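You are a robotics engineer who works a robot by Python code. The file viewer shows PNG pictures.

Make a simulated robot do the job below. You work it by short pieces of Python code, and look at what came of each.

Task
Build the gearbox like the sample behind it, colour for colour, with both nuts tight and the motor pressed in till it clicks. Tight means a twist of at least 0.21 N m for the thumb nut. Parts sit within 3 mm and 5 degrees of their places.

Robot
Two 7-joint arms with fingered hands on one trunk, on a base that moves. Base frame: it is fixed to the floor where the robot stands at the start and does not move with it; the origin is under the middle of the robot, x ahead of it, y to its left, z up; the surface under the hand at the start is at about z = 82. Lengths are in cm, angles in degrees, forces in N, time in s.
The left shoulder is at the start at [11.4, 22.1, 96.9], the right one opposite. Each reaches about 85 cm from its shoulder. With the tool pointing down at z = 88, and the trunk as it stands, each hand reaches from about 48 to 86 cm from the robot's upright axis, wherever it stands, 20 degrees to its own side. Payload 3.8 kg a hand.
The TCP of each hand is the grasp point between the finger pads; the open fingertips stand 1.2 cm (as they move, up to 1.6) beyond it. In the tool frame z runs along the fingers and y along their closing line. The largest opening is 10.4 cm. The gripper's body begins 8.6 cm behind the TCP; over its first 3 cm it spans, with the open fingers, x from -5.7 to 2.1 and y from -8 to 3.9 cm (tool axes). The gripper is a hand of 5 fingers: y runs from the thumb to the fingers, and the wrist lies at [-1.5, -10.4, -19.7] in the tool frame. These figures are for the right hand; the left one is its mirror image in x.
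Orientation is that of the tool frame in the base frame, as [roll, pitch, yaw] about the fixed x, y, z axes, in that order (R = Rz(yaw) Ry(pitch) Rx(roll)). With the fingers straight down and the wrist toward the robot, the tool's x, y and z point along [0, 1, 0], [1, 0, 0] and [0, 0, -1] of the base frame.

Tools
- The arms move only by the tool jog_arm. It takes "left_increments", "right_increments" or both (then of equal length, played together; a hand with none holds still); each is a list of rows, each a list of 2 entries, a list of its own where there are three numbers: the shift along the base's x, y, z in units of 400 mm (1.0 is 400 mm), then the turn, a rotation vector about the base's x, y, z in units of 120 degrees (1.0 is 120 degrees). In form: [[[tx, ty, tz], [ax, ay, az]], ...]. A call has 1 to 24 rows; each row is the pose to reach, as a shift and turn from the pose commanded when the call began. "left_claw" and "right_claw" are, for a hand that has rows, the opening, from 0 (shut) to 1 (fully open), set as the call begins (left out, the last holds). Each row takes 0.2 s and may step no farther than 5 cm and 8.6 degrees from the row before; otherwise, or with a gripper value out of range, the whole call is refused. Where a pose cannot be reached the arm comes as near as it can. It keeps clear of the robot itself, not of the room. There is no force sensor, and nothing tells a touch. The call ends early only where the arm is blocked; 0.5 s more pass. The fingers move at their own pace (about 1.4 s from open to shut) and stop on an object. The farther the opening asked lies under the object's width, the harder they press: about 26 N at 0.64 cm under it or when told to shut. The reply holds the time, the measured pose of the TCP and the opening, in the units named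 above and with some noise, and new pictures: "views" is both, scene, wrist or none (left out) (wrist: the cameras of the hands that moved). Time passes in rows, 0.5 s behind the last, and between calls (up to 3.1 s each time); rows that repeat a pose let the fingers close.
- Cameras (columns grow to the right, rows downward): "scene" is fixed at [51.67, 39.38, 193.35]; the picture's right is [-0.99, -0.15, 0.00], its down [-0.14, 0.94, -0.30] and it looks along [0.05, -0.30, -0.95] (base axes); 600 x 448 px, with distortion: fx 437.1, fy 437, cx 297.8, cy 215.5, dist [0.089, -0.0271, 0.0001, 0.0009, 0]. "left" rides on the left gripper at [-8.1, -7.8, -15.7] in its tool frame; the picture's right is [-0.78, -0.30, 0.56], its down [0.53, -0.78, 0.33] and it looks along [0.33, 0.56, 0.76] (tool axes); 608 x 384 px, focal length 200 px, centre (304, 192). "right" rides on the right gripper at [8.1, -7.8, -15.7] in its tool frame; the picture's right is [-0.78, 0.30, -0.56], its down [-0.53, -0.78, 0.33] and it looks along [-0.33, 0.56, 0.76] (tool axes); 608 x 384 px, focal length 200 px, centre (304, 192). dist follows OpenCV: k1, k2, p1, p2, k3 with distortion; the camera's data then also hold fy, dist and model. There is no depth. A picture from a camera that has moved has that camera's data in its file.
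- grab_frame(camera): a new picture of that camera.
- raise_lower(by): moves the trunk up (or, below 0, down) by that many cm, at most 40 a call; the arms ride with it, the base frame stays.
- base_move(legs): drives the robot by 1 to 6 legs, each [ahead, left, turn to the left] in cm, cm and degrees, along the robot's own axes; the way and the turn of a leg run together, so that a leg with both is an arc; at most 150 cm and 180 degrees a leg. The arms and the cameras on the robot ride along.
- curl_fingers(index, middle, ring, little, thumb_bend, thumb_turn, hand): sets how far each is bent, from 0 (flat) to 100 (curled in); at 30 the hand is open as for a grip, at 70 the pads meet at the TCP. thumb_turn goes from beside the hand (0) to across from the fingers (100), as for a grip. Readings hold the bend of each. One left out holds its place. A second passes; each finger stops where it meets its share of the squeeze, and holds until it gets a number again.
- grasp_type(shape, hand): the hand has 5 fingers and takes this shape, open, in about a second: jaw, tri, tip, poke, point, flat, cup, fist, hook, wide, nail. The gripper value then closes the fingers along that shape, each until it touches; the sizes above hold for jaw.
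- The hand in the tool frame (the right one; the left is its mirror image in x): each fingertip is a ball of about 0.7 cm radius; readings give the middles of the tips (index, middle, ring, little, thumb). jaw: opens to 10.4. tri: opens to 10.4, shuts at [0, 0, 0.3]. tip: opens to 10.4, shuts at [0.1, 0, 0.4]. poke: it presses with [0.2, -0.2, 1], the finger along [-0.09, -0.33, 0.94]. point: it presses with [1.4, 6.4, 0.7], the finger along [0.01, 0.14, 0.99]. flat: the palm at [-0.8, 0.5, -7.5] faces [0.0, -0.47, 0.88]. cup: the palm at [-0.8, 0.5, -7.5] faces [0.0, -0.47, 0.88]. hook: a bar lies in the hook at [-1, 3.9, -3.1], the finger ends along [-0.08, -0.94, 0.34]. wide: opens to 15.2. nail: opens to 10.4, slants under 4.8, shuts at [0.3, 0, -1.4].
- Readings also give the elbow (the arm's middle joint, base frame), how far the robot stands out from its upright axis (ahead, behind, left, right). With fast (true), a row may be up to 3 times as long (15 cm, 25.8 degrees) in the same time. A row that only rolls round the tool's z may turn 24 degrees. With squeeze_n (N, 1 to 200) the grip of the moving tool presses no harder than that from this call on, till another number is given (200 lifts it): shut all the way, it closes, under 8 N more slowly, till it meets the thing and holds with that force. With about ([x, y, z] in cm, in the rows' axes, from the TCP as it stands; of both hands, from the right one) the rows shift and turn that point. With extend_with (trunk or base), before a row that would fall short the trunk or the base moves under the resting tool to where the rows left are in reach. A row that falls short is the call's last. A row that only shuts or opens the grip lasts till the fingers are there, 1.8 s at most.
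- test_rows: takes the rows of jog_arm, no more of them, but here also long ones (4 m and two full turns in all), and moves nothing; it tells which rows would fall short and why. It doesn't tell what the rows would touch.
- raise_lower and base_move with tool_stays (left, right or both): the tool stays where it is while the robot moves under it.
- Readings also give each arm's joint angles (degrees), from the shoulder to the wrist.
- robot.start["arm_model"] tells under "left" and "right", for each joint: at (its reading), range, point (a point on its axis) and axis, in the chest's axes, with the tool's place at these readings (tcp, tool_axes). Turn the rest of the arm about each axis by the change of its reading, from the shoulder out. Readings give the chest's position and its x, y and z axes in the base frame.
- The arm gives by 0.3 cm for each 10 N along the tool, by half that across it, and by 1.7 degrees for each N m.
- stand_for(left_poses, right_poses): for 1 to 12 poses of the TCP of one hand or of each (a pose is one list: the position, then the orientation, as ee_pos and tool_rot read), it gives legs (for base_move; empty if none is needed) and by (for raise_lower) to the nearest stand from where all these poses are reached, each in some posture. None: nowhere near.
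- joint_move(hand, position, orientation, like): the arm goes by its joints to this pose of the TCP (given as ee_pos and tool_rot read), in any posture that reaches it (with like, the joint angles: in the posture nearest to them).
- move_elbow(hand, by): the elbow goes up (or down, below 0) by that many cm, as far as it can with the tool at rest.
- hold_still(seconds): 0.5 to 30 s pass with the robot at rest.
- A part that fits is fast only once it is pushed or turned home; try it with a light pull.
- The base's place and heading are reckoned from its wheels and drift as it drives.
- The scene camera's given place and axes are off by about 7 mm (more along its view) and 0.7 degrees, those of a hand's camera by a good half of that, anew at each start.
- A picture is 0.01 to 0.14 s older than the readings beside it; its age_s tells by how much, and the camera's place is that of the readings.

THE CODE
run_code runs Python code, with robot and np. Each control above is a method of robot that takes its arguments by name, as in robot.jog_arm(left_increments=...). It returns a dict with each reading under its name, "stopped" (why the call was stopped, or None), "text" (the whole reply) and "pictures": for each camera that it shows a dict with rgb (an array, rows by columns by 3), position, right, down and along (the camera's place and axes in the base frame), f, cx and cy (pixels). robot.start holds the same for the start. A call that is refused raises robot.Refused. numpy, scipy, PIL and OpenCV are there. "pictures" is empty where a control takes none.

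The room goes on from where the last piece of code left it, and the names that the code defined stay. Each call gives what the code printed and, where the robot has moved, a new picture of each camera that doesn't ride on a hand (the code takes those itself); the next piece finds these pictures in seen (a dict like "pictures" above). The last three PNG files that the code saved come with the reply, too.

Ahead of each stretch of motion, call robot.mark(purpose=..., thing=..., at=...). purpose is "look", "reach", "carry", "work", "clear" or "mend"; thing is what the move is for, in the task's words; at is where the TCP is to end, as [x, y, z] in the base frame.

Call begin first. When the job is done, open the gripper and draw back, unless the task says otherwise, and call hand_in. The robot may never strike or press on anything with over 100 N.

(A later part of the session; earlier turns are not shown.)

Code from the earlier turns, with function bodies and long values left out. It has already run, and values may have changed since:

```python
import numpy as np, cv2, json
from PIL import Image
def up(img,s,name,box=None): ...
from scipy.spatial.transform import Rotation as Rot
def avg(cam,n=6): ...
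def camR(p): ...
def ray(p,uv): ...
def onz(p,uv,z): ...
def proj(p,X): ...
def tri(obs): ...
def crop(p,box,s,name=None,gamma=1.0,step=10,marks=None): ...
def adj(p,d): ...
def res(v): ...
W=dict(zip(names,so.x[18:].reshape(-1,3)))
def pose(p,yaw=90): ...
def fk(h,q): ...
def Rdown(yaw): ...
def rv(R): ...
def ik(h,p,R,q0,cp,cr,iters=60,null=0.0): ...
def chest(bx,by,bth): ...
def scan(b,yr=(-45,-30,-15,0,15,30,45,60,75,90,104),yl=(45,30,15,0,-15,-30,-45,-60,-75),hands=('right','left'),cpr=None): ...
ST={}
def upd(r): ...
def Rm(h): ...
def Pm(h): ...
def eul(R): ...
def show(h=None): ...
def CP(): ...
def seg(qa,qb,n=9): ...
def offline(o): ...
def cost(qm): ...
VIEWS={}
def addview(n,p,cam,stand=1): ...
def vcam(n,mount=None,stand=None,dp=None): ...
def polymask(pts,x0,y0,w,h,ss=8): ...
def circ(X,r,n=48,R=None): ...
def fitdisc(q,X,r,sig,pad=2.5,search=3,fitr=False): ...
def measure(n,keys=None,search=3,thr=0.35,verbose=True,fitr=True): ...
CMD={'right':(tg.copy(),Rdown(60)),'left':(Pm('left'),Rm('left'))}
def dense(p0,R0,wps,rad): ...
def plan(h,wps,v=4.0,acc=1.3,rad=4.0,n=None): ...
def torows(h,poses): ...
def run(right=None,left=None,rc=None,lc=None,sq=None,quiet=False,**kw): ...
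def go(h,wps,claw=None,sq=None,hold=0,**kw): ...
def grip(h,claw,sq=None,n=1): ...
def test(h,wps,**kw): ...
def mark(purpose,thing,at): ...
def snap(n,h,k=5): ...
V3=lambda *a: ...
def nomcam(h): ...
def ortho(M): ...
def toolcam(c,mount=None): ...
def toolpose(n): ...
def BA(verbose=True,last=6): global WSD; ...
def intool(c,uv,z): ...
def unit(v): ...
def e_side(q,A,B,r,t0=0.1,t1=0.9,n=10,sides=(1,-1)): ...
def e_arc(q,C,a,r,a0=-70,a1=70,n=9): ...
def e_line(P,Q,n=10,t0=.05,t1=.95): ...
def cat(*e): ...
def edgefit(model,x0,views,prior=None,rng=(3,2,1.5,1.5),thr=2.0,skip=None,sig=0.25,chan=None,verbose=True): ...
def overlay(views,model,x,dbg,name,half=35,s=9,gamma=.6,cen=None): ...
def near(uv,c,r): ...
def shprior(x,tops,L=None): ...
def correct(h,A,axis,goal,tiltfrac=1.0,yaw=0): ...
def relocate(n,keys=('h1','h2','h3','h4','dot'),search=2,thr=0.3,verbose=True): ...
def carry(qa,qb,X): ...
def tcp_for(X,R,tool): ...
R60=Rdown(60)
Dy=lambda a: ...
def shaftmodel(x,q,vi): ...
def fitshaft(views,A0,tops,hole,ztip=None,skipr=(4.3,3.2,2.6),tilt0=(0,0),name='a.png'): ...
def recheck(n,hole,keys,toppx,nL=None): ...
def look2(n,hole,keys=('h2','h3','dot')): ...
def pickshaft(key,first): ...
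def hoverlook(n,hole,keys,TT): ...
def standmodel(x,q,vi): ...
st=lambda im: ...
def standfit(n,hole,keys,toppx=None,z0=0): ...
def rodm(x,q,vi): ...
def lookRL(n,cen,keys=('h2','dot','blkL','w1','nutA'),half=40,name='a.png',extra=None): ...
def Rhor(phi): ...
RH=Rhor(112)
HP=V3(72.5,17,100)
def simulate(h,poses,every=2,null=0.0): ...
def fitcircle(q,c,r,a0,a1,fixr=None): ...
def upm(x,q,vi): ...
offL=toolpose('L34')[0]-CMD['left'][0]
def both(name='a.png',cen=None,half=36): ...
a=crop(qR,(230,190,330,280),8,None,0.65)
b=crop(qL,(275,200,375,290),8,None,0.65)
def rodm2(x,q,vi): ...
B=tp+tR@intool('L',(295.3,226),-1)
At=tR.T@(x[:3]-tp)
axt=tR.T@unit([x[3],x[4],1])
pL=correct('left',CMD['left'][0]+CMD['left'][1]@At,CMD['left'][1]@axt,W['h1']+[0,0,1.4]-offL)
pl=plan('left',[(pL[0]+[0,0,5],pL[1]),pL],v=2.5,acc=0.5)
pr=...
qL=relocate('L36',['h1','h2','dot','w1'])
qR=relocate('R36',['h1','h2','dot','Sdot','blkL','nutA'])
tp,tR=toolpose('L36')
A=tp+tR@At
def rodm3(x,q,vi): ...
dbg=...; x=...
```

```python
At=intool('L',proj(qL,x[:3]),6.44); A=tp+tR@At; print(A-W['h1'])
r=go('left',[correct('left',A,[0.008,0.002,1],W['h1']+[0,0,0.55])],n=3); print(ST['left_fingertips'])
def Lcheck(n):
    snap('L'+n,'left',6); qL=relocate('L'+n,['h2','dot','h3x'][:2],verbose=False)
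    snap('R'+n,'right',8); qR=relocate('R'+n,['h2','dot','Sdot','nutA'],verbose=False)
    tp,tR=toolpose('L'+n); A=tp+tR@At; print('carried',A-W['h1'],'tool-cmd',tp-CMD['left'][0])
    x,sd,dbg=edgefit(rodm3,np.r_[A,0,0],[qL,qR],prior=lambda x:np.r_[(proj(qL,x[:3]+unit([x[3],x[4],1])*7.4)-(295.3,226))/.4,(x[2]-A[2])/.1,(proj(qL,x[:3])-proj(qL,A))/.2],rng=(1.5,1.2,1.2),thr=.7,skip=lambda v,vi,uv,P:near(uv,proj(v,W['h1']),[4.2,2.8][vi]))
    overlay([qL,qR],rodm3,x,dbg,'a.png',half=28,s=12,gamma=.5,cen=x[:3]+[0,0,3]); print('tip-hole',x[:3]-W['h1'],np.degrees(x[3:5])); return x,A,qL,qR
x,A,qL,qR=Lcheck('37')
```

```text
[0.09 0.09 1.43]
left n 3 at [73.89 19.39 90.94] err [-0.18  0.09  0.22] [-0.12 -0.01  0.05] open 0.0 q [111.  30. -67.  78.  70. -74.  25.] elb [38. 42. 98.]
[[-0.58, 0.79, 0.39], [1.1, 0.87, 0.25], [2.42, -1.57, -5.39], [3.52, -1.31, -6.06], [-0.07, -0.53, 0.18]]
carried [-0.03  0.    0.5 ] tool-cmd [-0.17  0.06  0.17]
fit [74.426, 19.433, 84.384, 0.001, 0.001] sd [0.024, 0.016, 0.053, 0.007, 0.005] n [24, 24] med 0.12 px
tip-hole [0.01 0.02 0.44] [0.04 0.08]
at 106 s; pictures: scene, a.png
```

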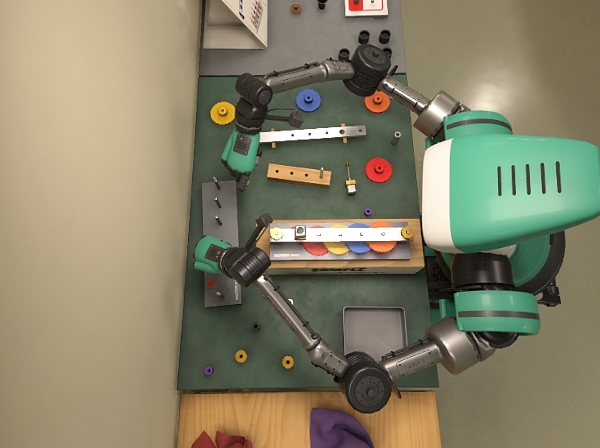

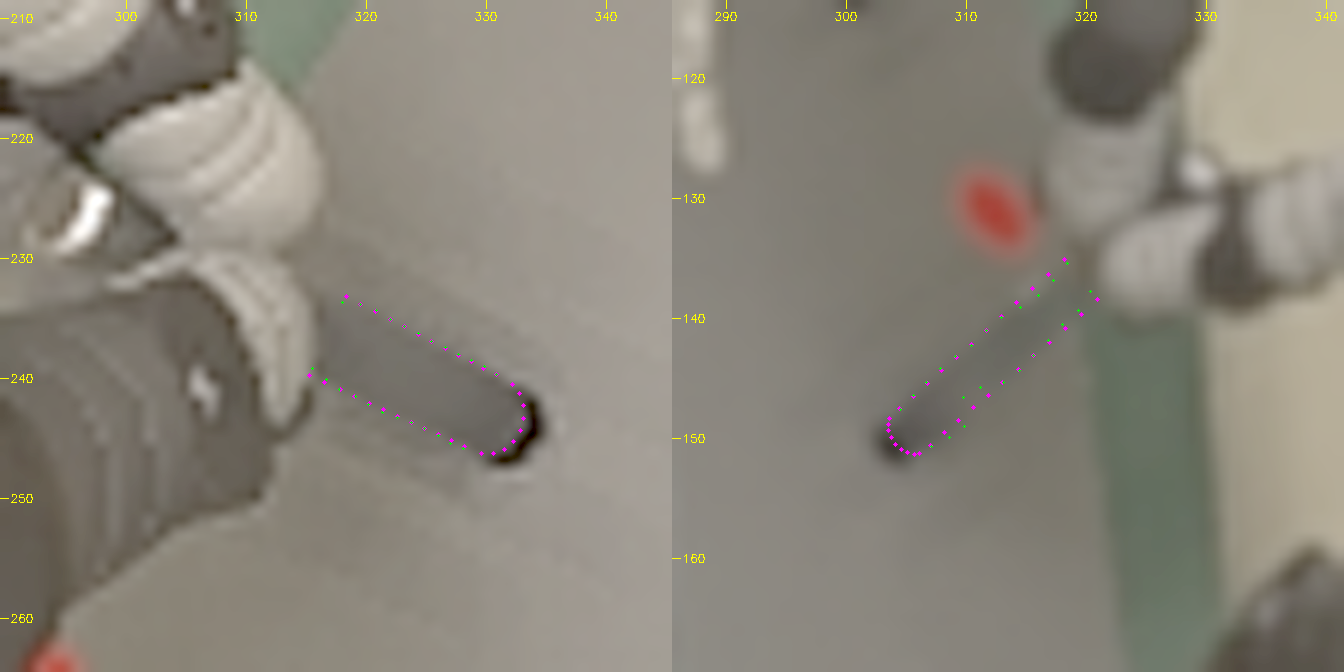

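```python
p1,R1_=CMD['left']
r=run(left=[(p1-[0,0,d],R1_) for d in (0.2,0.45,0.7,0.95)]); print(ST['left_fingertips'])
def look3(hole,name='a.png',kL=('h2','dot'),kR=('h2','dot','Sdot','nutA')):
    snap('tL','left',5); qL=relocate('tL',kL,verbose=False); snap('tR','right',5); qR=relocate('tR',kR,verbose=False)
    mk=[hole+[0,0,z] for z in range(0,9)]; ims=[]
    for q in (qL,qR):
        c=proj(q,hole+[0,0,3.5]).astype(int); ims.append(crop(q,(c[0]-30,c[1]-26,c[0]+30,c[1]+26),12,None,0.5,marks=proj(q,mk)))
    Image.fromarray(np.hstack(ims)).save(name); return qL,qR
qL,qR=look3(W['h1'])
```

```text
left n 4 at [73.89 19.33 89.85] err [-0.18  0.03  0.08] [-0.12 -0.01  0.05] open 0.0 q [110.  30. -67.  79.  69. -74.  25.] elb [38. 42. 97.]
[[-0.58, 0.79, 0.39], [1.1, 0.87, 0.25], [2.42, -1.57, -5.39], [3.52, -1.31, -6.06], [-0.07, -0.53, 0.18]]
at 107 s; pictures: scene, a.png
```

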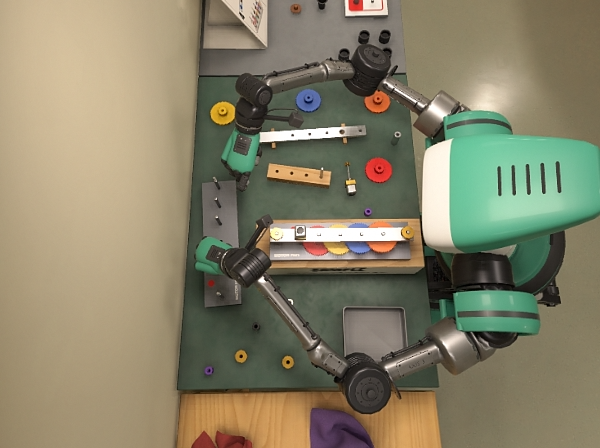

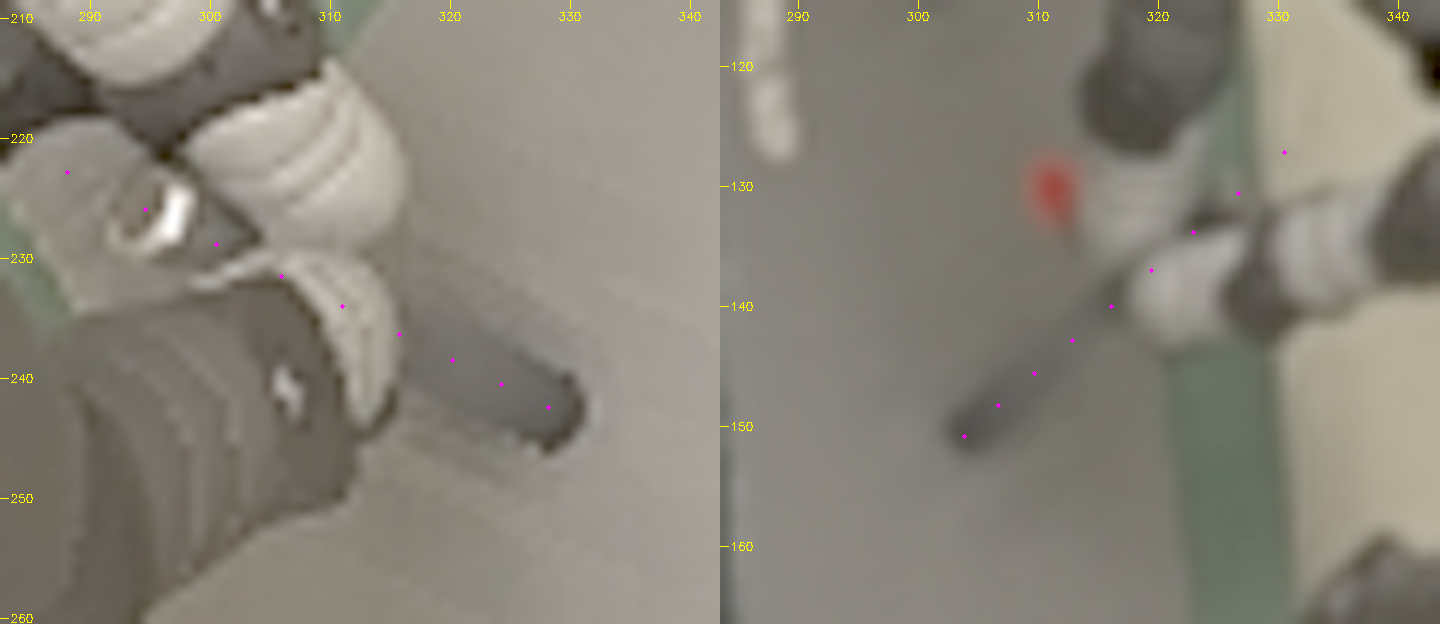

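```python
p1,R1_=CMD['left']
r=run(left=[(p1-[0,0,d],R1_) for d in (0.35,0.7,1.0)])
p1,R1_=CMD['left']
mark('clear','first shaft',[68,33,92])
r=upd(robot.curl_fingers(hand='left',thumb_bend=60)); print(ST['left_fingertips'],ST['left_bend'])
r=upd(robot.curl_fingers(hand='right',index=69,middle=69,thumb_bend=60)); print(ST['right_fingertips'],ST['right_bend'])
b=p1+R1_@[0,0.55,0]
pl=[(b,R1_),(b+[0,0,.6],R1_)]; save=CMD['left']; CMD['left']=pl[-1]
pl+=plan('left',[(b+[0,0,6.5],R1_),(V3(70,30,95.5),Rdown(-40)),(V3(68,35,91),Rdown(-55))],v=3.5,acc=1.0); CMD['left']=save
mark('reach','last shaft in the rack',W['sh4']+[0,0,-1])
pr=plan('right',[(W['sh4']+[1,0,5],R60),(W['sh4']+[0,0,2.2],R60)],v=3.5,acc=0.8)
r=run(right=pr,left=pl,sq=30); print(ST['right_fingertips'],ST['right_bend'])
snap('R38','right',6); qR=relocate('R38',['Sdot','b2','b3','b4','bm','purR'])
qL=snap('L38','left',6)
crop(qL,(0,0,608,384),2.5,'b.png',0.8,step=20)
crop(qR,(250,190,340,270),11,'a.png',0.7,marks=np.vstack([proj(qR,W['sh4']),proj(toolcam('R'),np.array(ST['right_fingertips'])[[0,1,4]])]))
```

```text
left n 3 at [73.98 19.36 88.78] err [-0.09  0.06  0.01] [-0.12 -0.01  0.05] open 0.32 q [109.  30. -68.  79.  69. -72.  25.] elb [38. 42. 97.]
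[[-0.57, 0.84, 0.38], [1.09, 0.76, 0.36], [2.42, -1.57, -5.39], [3.52, -1.31, -6.06], [-0.02, -1.88, 0.28]] [68.0, 69.0, 95.0, 96.0, 61.0, 100.0]
[[0.59, 0.59, -0.62], [-1.02, -0.39, -2.96], [-2.47, -0.67, -5.57], [-3.72, -0.79, -6.19], [-0.57, -1.24, -0.32]] [73.0, 84.0, 95.0, 96.0, 60.0, 100.0]
right n 14 at [52.53 -6.89 92.01] err [-0.09 -0.03 -0.04] [ 0.04 -0.14  0.  ] open 1.59 q [117.  74. -68. 127. 106. -74.   5.] elb [ 33. -43.  99.]
left n 14 at [67.9  34.97 91.04] err [-0.1  -0.03  0.04] [-0.38 -0.15  0.1 ] open 1.51 q [107.  43. -56.  67.  98. -88. -38.] elb [33. 47. 97.]
[[0.48, 0.78, 0.41], [-1.14, 0.76, 0.39], [-2.47, -0.67, -5.57], [-3.72, -0.79, -6.19], [-0.92, -1.86, 0.21]] [70.0, 69.0, 95.0, 96.0, 62.0, 100.0]
R38 Sdot[ 0.  -0.3] e0.05 r0.80; b2[0.2 0.6] e0.03 r0.43; b3[0.3 0.8] e0.04 r0.43; b4[-0.1  0.8] e0.07 r0.43; purR[-0.7  0.4] e0.01 r0.42
   dp [ 0.03 -0.04  0.1  -0.04 -0.06  0.04] res [[-0.0, 0.1], [0.0, -0.0], [-0.1, -0.1], [0.2, 0.1], [0.0, -0.1]]
at 115 s; pictures: scene, b.png, a.png
```

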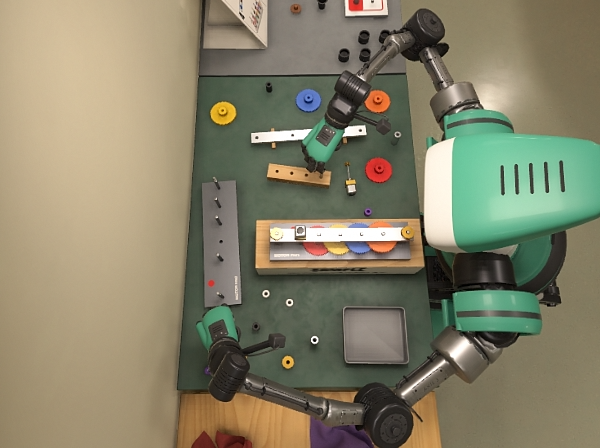

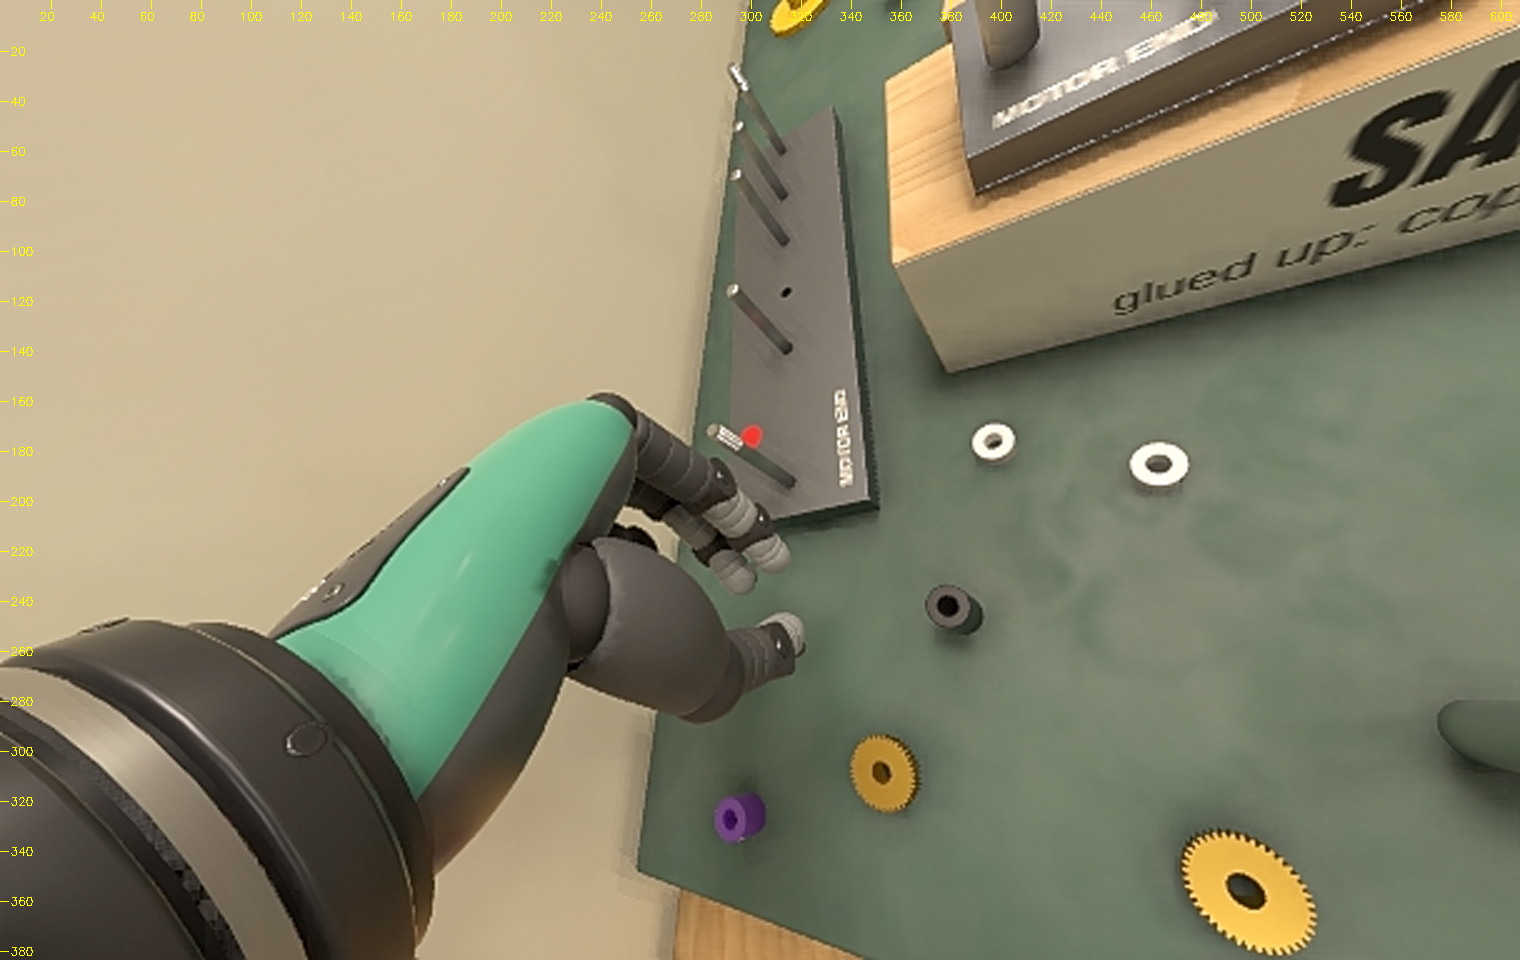

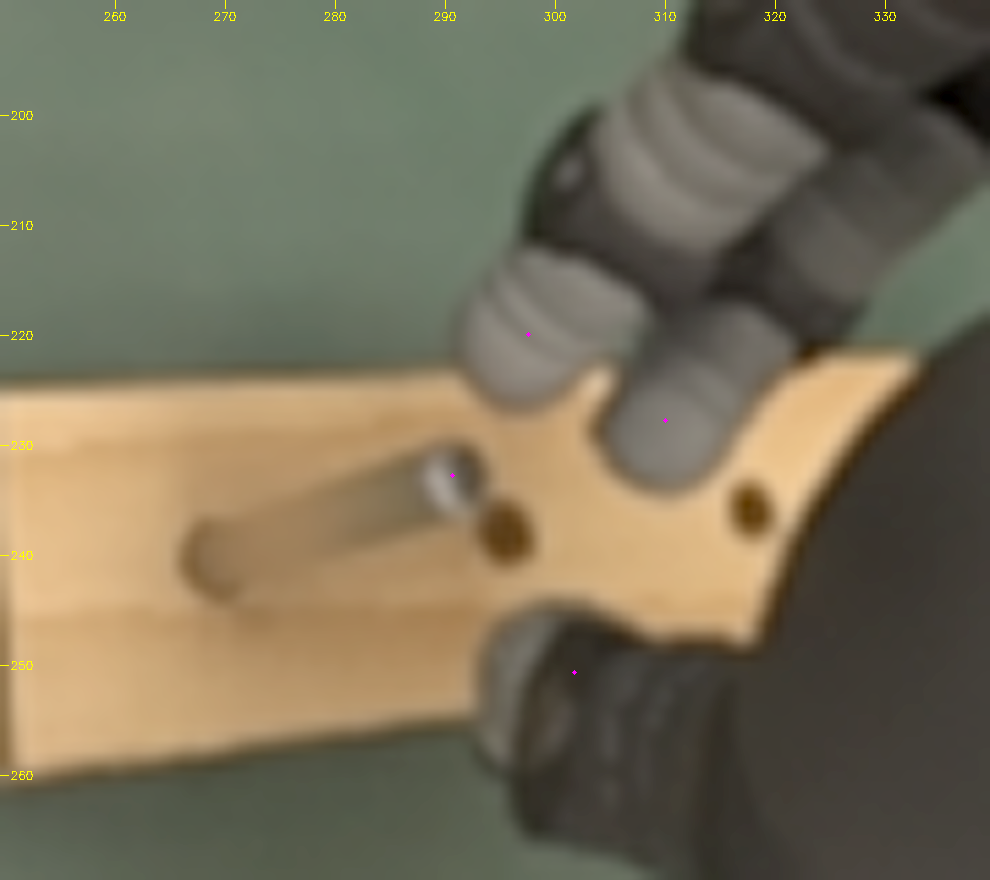

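```python
r=upd(robot.curl_fingers(hand='right',thumb_bend=61,thumb_turn=99)); print(ST['right_fingertips'],ST['right_bend'])
OFF=toolpose('R38')[0]-CMD['right'][0]; print(OFF)
if abs(ST['right_fingertips'][4][0])<0.35:
    s=W['sh4'].copy(); g=tcp_for(s,R60,[-0.3,0.33,-1.0])-OFF; b=g+R60@[0,0.55,0]
    r=go('right',[(b+[0,0,2],R60),(b,R60)],sq=12,rad=1,v=1.5,acc=.7)
    r=go('right',[(g,R60)],n=1)
    q=snap('tmp','right',4); a=crop(q,(270,200,330,260),11,None,0.7)
    r=upd(robot.curl_fingers(hand='right',thumb_bend=71)); print(ST['right_fingertips'],ST['right_bend'])
    q=snap('tmp','right',4); b=crop(q,(270,200,330,260),11,None,0.7); VIEWS.pop('tmp')
    Image.fromarray(np.hstack([a,b])).save('a.png')
```

```text
[[0.61, 0.74, 0.51], [-1.14, 0.76, 0.39], [-2.47, -0.67, -5.57], [-3.72, -0.79, -6.19], [0.15, -2.05, 0.31]] [70.0, 69.0, 95.0, 96.0, 62.0, 100.0]
[-0.15  0.03  0.06]
right n 5 at [52.55 -6.59 88.7 ] err [-0.07 -0.04 -0.09] [ 0.04 -0.14  0.  ] open 1.33 q [113.  75. -69. 130. 102. -70.   5.] elb [ 33. -43.  98.]
right n 1 at [52.32 -7.07 88.82] err [-0.02 -0.05  0.03] [ 0.04 -0.14  0.  ] open 1.33 q [113.  76. -69. 130. 102. -70.   4.] elb [ 32. -44.  98.]
[[0.61, 0.74, 0.51], [-1.05, 0.89, 0.43], [-2.47, -0.67, -5.57], [-3.72, -0.79, -6.19], [0.2, -0.59, 0.15]] [69.0, 68.0, 95.0, 96.0, 71.0, 100.0]
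at 119 s; pictures: scene, a.png
```

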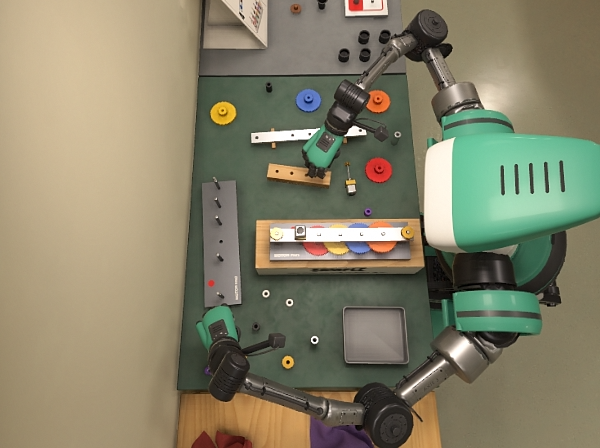

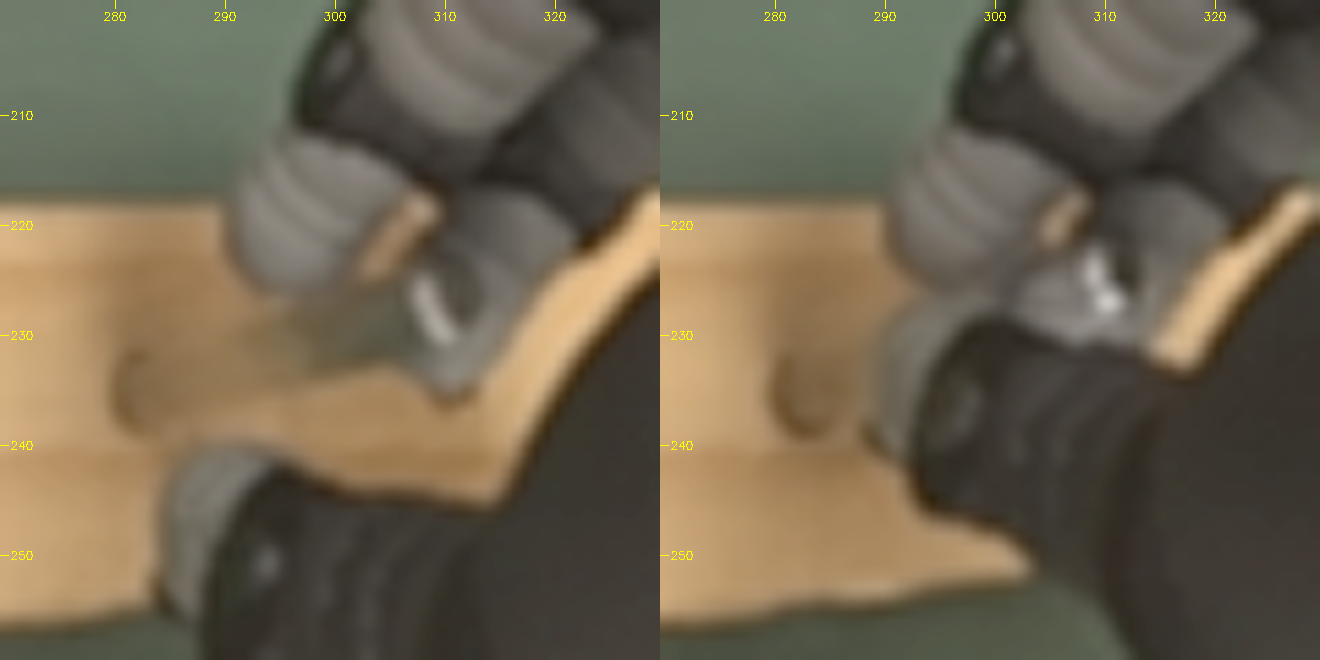

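```python
r=upd(robot.curl_fingers(hand='right',thumb_bend=72,thumb_turn=100)); print(ST['right_fingertips'],ST['right_bend'])
q=snap('tmp','right',4); a=crop(q,(270,200,330,260),11,None,0.7)
p1,R1_=CMD['right']
mark('carry','last shaft',W['h2']+[0,0,5])
r=run(right=[(p1+[0,0,.4],R1_),(p1+[0,0,1.0],R1_),(p1+[0,0,1.4],R1_)]); print(ST['right_fingertips'],ST['right_bend'])
q=snap('tmp','right',4); b=crop(q,(270,200,330,260),11,None,0.7); VIEWS.pop('tmp')
Image.fromarray(np.hstack([a,b])).save('a.png')
```

```text
[[0.61, 0.74, 0.51], [-1.04, 1.11, 0.5], [-2.47, -0.67, -5.57], [-3.72, -0.79, -6.19], [0.03, -0.14, 0.03]] [69.0, 66.0, 95.0, 96.0, 71.0, 100.0]
right n 3 at [52.18 -7.11 90.24] err [-0.16 -0.09  0.05] [ 0.04 -0.14  0.  ] open 0.27 q [114.  75. -68. 129. 104. -72.   5.] elb [ 33. -43.  98.]
[[0.61, 0.88, 0.39], [-1.13, 0.58, 0.24], [-2.47, -0.67, -5.57], [-3.72, -0.79, -6.19], [0.31, -0.78, 0.24]] [68.0, 71.0, 95.0, 96.0, 67.0, 100.0]
at 121 s; pictures: scene, a.png
```

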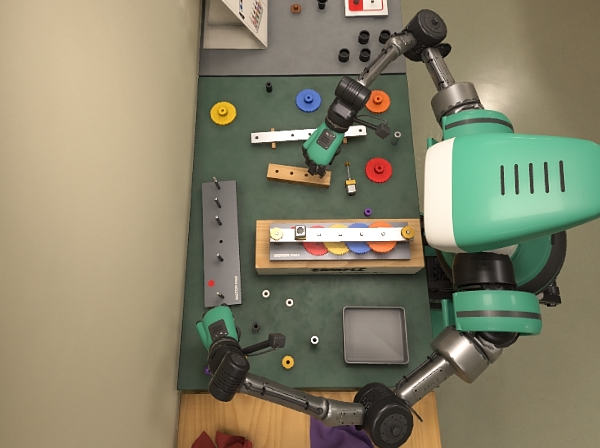

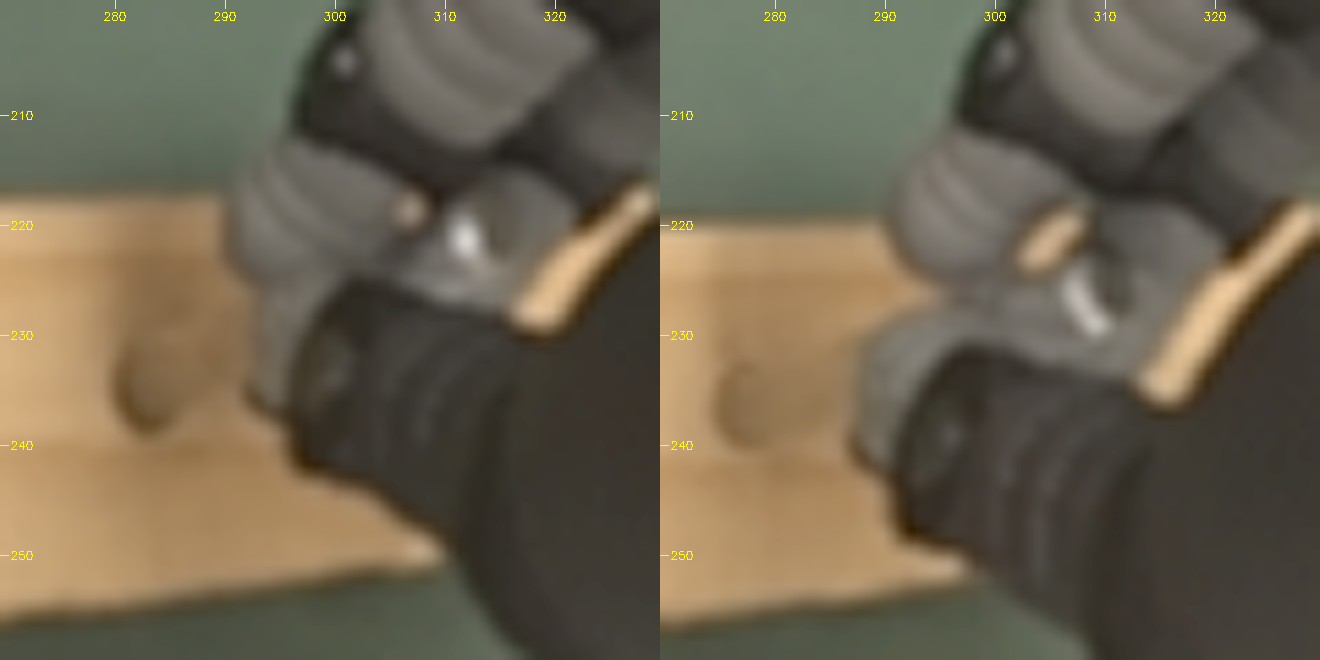

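```python
r=upd(robot.hold_still(seconds=1.0)); print(ST['right_fingertips'],ST['right_bend'],ST['time_s'])
q=snap('tmp','right',4); crop(q,(270,200,330,260),11,'a.png',0.7); VIEWS.pop('tmp');
```

```text
[[0.63, 0.55, 0.37], [-1.13, 0.78, 0.48], [-2.47, -0.67, -5.57], [-3.72, -0.79, -6.19], [0.11, -0.51, 0.29]] [70.0, 68.0, 95.0, 96.0, 70.0, 100.0] 121.7
at 122 s; pictures: scene, a.png
```

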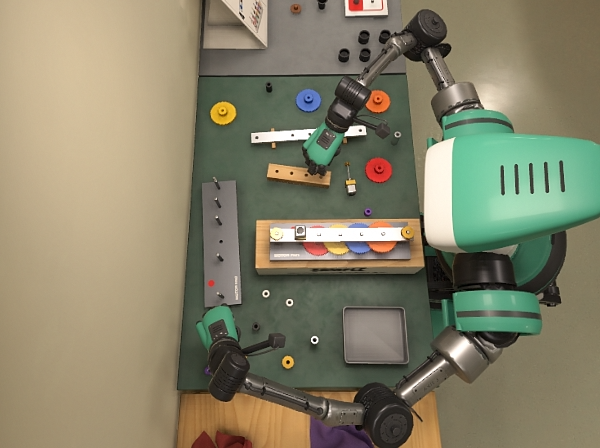

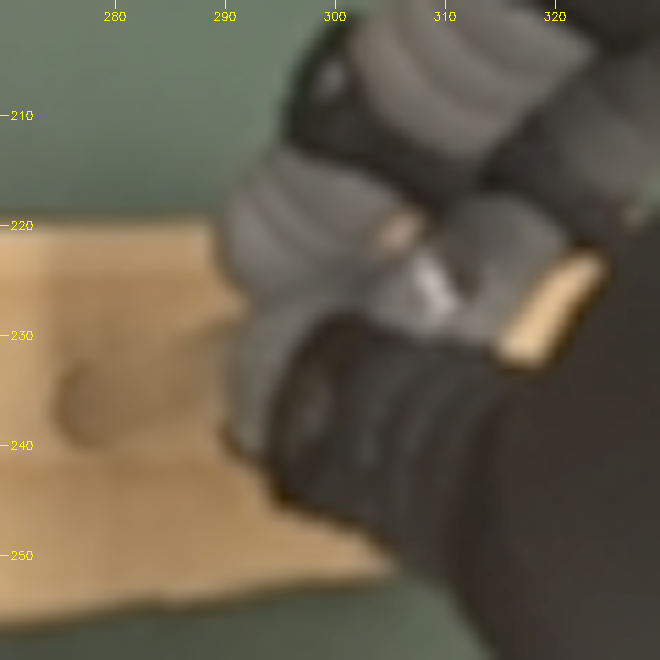

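```python
r=upd(robot.curl_fingers(hand='right',thumb_bend=70.6)); print(ST['right_fingertips'],ST['right_bend'],ST['time_s'])
q=snap('tmp','right',4); a=crop(q,(270,200,330,260),11,None,0.7)
p1,R1_=CMD['right']
r=run(right=[(p1+[0,0,.15],R1_),(p1+[0,0,.3],R1_)]); print(ST['right_fingertips'],ST['right_bend'],ST['time_s'])
q=snap('tmp','right',4); b=crop(q,(270,200,330,260),11,None,0.7); VIEWS.pop('tmp')
Image.fromarray(np.hstack([a,b])).save('a.png')
```

```text
[[0.64, 0.91, 0.43], [-1.1, 0.89, 0.39], [-2.47, -0.67, -5.57], [-3.72, -0.79, -6.19], [0.01, -0.96, 0.33]] [69.0, 69.0, 95.0, 96.0, 69.0, 100.0] 122.7
right n 2 at [52.29 -7.02 90.39] err [-0.05  0.   -0.1 ] [ 0.04 -0.14  0.  ] open 0.22 q [115.  75. -67. 129. 104. -72.   5.] elb [ 32. -43.  99.]
[[0.64, 0.91, 0.43], [-1.1, 0.89, 0.39], [-2.47, -0.67, -5.57], [-3.72, -0.79, -6.19], [0.04, -0.71, 0.26]] [68.0, 68.0, 95.0, 96.0, 70.0, 100.0] 123.6
at 124 s; pictures: scene, a.png
```

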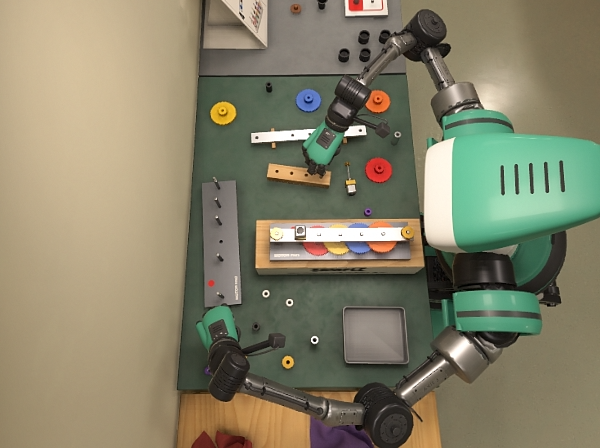

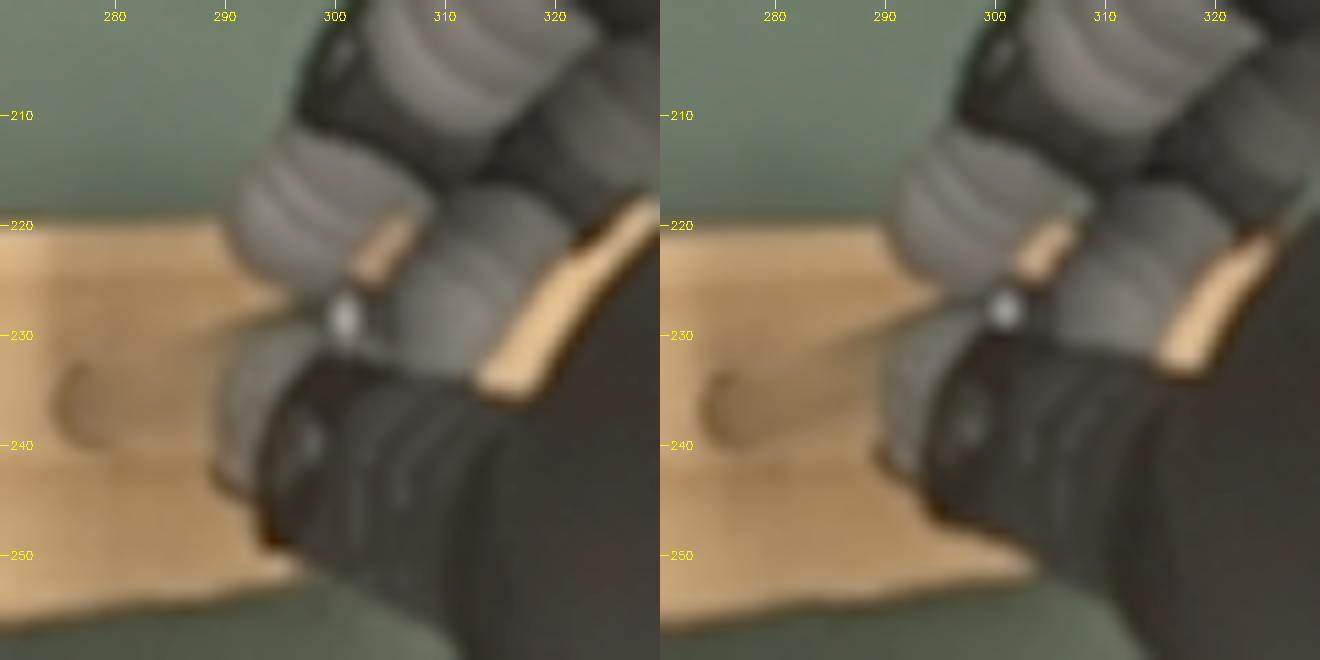

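```python
mark('mend','last shaft',g)
r=upd(robot.curl_fingers(hand='right',thumb_bend=62)); print(ST['right_fingertips'],ST['right_bend'])
p1,R1_=CMD['right']
g=tcp_for(W['sh4'],R60,[-0.25,0.38,-1.05])-OFF; b=g+R60@[0,0.55,0]
r=run(right=[(V3(b[0],b[1],p1[2]),R60),(b+[0,0,1],R60),(b+[0,0,.3],R60),(b,R60),(g,R60)],sq=40)
q=snap('tmp','right',4); a=crop(q,(270,200,330,260),8,None,0.7)
r=upd(robot.curl_fingers(hand='right',thumb_bend=71.2)); print(ST['right_fingertips'],ST['right_bend'])
q=snap('tmp','right',4); b=crop(q,(270,200,330,260),8,None,0.7)
p1,R1_=CMD['right']
r=run(right=[(p1+[0,0,.4],R1_),(p1+[0,0,0.9],R1_),(p1+[0,0,1.2],R1_)]); print(ST['right_fingertips'],ST['right_bend'],ST['time_s'])
q=snap('tmp','right',4); c=crop(q,(270,200,330,260),8,None,0.7); VIEWS.pop('tmp')
Image.fromarray(np.hstack([a,b,c])).save('a.png')
```

```text
[[0.6, 0.78, 0.4], [-1.13, 0.77, 0.38], [-2.47, -0.67, -5.57], [-3.72, -0.79, -6.19], [0.06, -1.91, 0.26]] [69.0, 69.0, 95.0, 96.0, 62.0, 100.0]
right n 5 at [52.37 -7.04 88.73] err [ 0.01  0.05 -0.01] [ 0.04 -0.14  0.  ] open 1.21 q [112.  76. -68. 130. 102. -70.   4.] elb [ 32. -44.  98.]
[[0.74, 0.84, 0.36], [-1.08, 0.9, 0.3], [-2.47, -0.67, -5.57], [-3.72, -0.79, -6.19], [0.1, -0.36, 0.28]] [68.0, 68.0, 95.0, 96.0, 70.0, 100.0]
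right n 3 at [52.34 -7.1  90.01] err [-0.02 -0.01  0.07] [ 0.04 -0.14  0.  ] open 0.03 q [113.  75. -67. 129. 104. -72.   5.] elb [ 33. -44.  99.]
[[0.65, 0.92, 0.4], [-1.06, 0.89, 0.46], [-2.47, -0.67, -5.57], [-3.72, -0.79, -6.19], [0.01, -0.51, 0.24]] [68.0, 69.0, 95.0, 96.0, 71.0, 100.0] 128.4
at 128 s; pictures: scene, a.png
```

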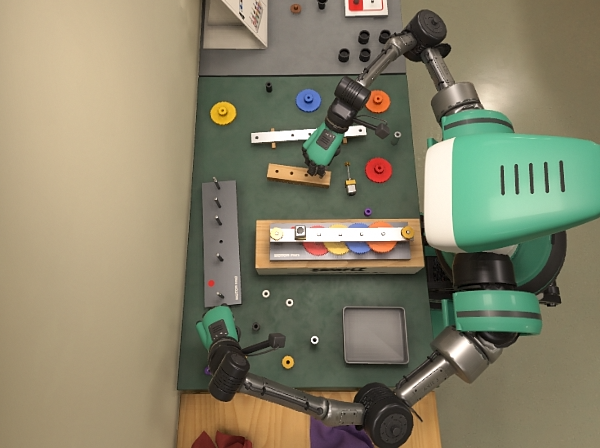

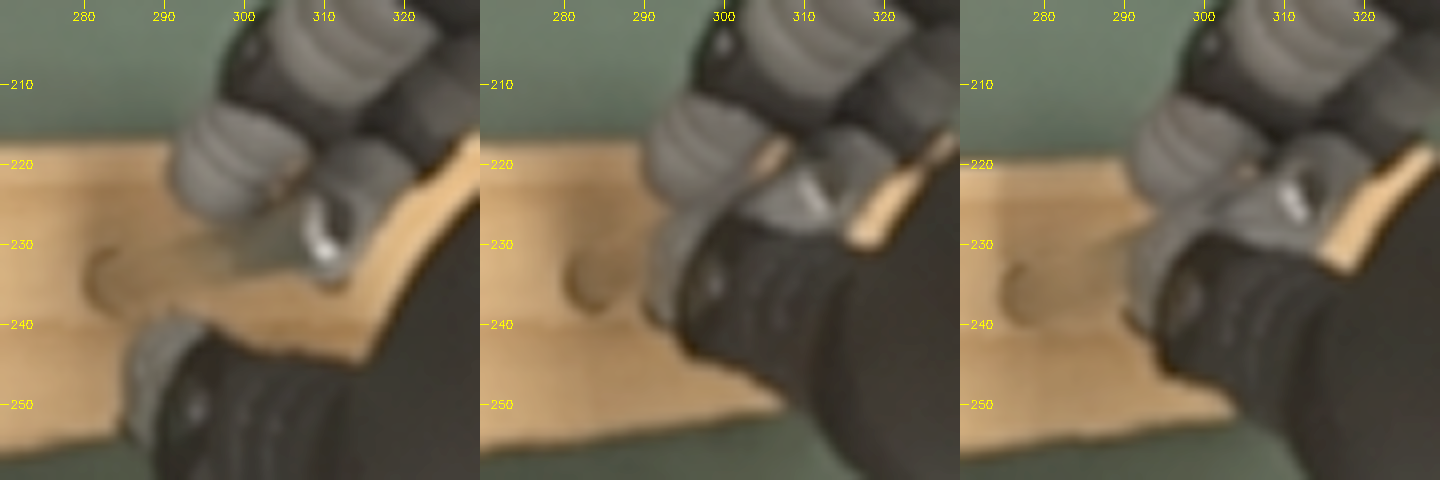

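```python
p0,Rg=CMD['right']; Rp=Rdown(45); TT=V3(-0.3,0.35,6.35); OFF=V3(-0.05,0.05,0.08)
g=tcp_for(W['h2']+[0,0,1.6],Rp,TT)-OFF
mark('carry','last shaft',g-[0,0,3])
wps=[(p0+[0,0,5.4],Rg),(V3(69.5,0,96.5),Rdown(50)),(V3(72.3,12.5,96),Rp),(g+[0,0,2.5],Rp),(g,Rp)]
r=go('right',wps,v=3.2,acc=0.8,rad=3); print(ST['right_fingertips'],ST['right_bend'],ST['time_s'])
KR=['h2','dot','blkL','w1','nutA']; KL=['h2','w1','w2','blkL','nutA','nutB']
snap('R39','right',6); q=relocate('R39',KR)
snap('L39','left',6); qL=relocate('L39',KL)
hole=W['h2']; mk=[hole+[0,0,z] for z in range(0,10)]; ims=[]
for v in (q,qL):
    c=proj(v,hole+[0,0,4.5]).astype(int); ims.append(crop(v,(c[0]-30,c[1]-28,c[0]+30,c[1]+28),12,None,0.5,marks=proj(v,mk)))
Image.fromarray(np.hstack(ims)).save('b.png')
```

```text
right n 18 at [75.2  14.65 91.81] err [ 0.04 -0.04 -0.01] [-0.   0.  -0.2] open 0.02 q [121.  13. -79.  58.  86. -69.   9.] elb [ 48. -17. 103.]
[[0.65, 0.92, 0.4], [-1.06, 0.89, 0.46], [-2.47, -0.67, -5.57], [-3.72, -0.79, -6.19], [0.01, -0.51, 0.24]] [68.0, 69.0, 95.0, 96.0, 72.0, 100.0] 132.4
R39 h2[0.9 0.2] e0.24 r0.37; dot[0.5 0.5] e0.04 r0.80; blkL[1.5 1. ] e0.03 r0.42; w1[1.4 0.5] e0.08 r0.42; nutA[1.4 1.3] e0.03 r0.40
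   dp [-0.02  0.02 -0.05  0.12 -0.1   0.07] res [[-0.3, 0.0], [0.2, -0.0], [0.0, -0.0], [0.0, 0.1], [-0.0, -0.1]]
L39 h2[-0.4  0.5] e0.13 r0.37; w1[-0.8  0.4] e0.11 r0.42; w2[-1.3  0.6] e0.04 r0.42; blkL[-0.8  0.3] e0.05 r0.42; nutA[-0.5  0. ] e0.09 r0.40; nutB[-1.5 -0.2] e0.12 r0.40
   dp [ 0.03 -0.03 -0.07  0.05  0.06  0.02] res [[-0.0, 0.0], [0.1, 0.1], [0.1, -0.1], [0.0, -0.0], [-0.1, 0.1], [-0.0, -0.0]]
at 132 s; pictures: scene, b.png
```

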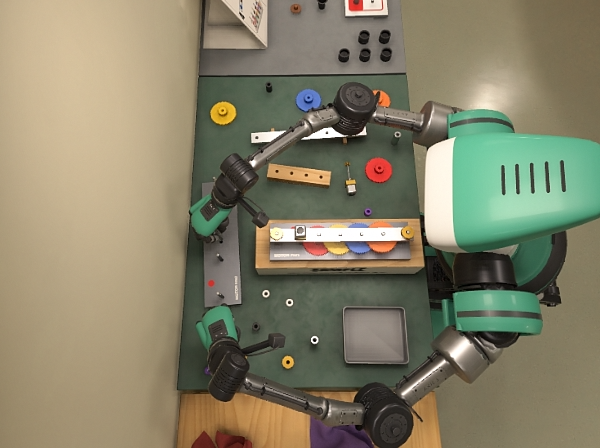

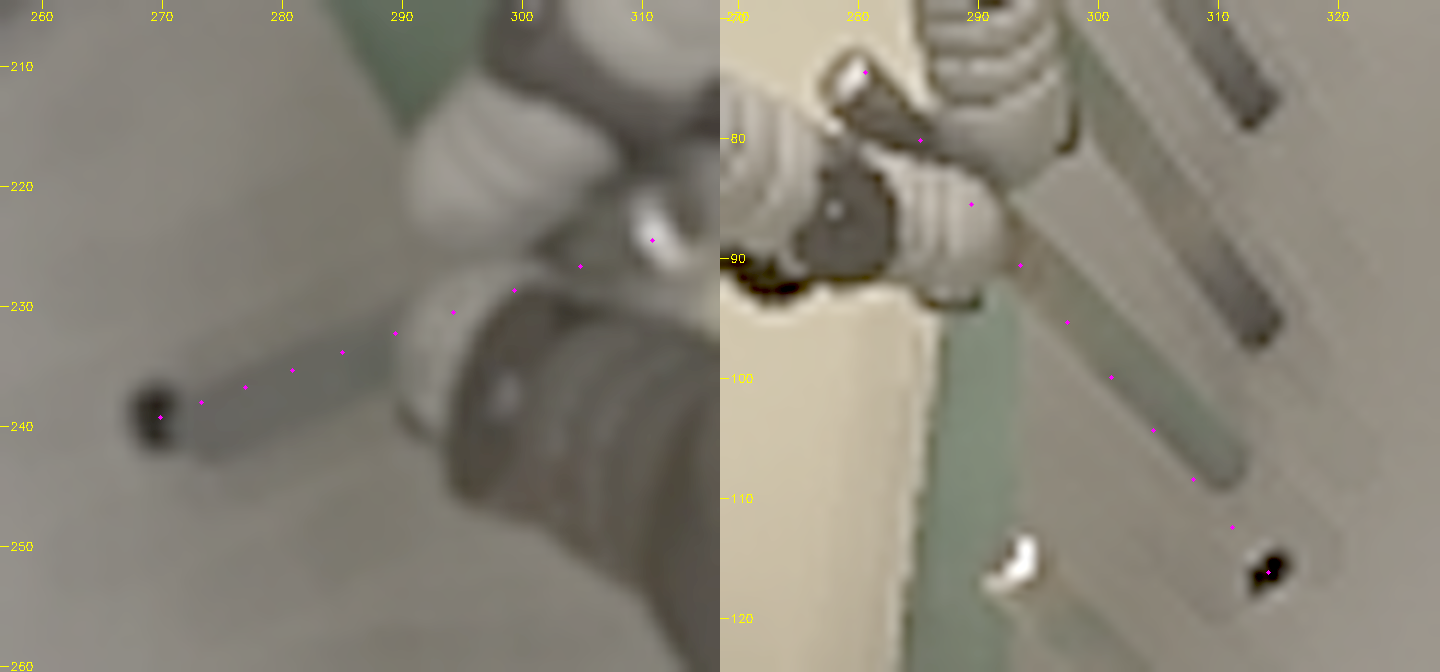

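```python
KR=['dot','blkL','w1','nutA']; VIEWS['R39']['obs'].pop('h2'); q=relocate('R39',KR,verbose=False)
A0,e=tri([(q,(273.7,240)),(qL,(310.2,107))]); B0,e2=tri([(q,(312,223.2)),(qL,(279.3,75))]); print(A0-hole,e,B0-hole,e2)
x=fitshaft([q,qL],A0,[(q,(312,223.2)),(qL,(279.3,75))],hole,tilt0=(B0-A0)[:2]/7.4,skipr=(4.2,3),name='b.png')
xs=x.copy(); vs='R39'; cmds=CMD['right'][0].copy()
r=go('right',[correct('right',x[:3],[x[3],x[4],1],hole+[0,0,0.8])],n=4); print(ST['right_fingertips'])
def recheck(n,hole,toppx,KR,KL):
    snap(n,'right',6); q=relocate(n,KR,verbose=False)
    snap('Ltmp','left',6); qL=relocate('Ltmp',KL,verbose=False); VIEWS.pop('Ltmp')
    A8=xs[:3]; B8=A8+unit([xs[3],xs[4],1])*7.4
    A9,B9=carry(vcam(vs),q,np.array([A8,B8])); t=(B9-A9)[:2]/7.4; print('carried',A9-hole,np.degrees(t),'tool-cmd',toolpose(n)[0]-CMD['right'][0],toolpose(vs)[0]-cmds)
    x,sd,dbg=edgefit(shaftmodel,np.r_[A9,t,7.4,.382],[q,qL],prior=lambda x:np.r_[shprior(x,[(q,toppx)],7.4),(x[6]-.382)/.004,(x[2]-A9[2])/.08,(x[3:5]-t)/.01,(proj(q,x[:3])-proj(q,A9))/.25],thr=0.7,rng=(1.5,1.2,1.2),skip=lambda v,vi,uv,P:near(uv,proj(v,hole),[4.2,3.0][vi]))
    print('tip-hole',x[:3]-hole,'tilt',np.degrees(x[3:5]))
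    overlay([q,qL],shaftmodel,x,dbg,'a.png',half=26,s=13,gamma=.5,cen=x[:3]+[0,0,3]); return x,A9
KL=['w1','w2','blkL','nutA','nutB']
x,A9=recheck('R40',hole,(312,223.2),KR,KL)
```

```text
[-0.43 -0.21  1.96] [array([ 0.4, -0.3]), array([ 0.4, -0.1])] [0.17 0.08 9.07] [array([-0.1,  0. ]), array([-0.1, -0. ])]
fit [75.212, 14.511, 85.706, 0.066, 0.048, 7.398, 0.378] sd [0.018, 0.011, 0.022, 0.006, 0.005, 0.01, 0.006] n [27, 32] med 0.13 px
tip-hole [-0.36 -0.26  1.76] tilt [3.75 2.75]
right n 4 at [75.22 14.78 90.77] err [ 0.1   0.12 -0.07] [ 0.02  0.14 -0.17] open 0.02 q [119.  18. -80.  66.  82. -64.  13.] elb [ 48. -20. 101.]
[[0.65, 0.92, 0.4], [-1.06, 0.89, 0.46], [-2.47, -0.67, -5.57], [-3.72, -0.79, -6.19], [0.01, -0.51, 0.24]]
carried [0.   0.04 0.69] [ 0.03 -0.08] tool-cmd [-0.02  0.09  0.01] [-0.02  0.07  0.11]
fit [75.543, 14.768, 84.654, 0.009, 0.006, 7.398, 0.383] sd [0.019, 0.013, 0.036, 0.006, 0.005, 0.01, 0.004] n [23, 28] med 0.15 px
tip-hole [-0.03 -0.    0.71] tilt [0.52 0.37]
at 134 s; pictures: scene, b.png, a.png
```

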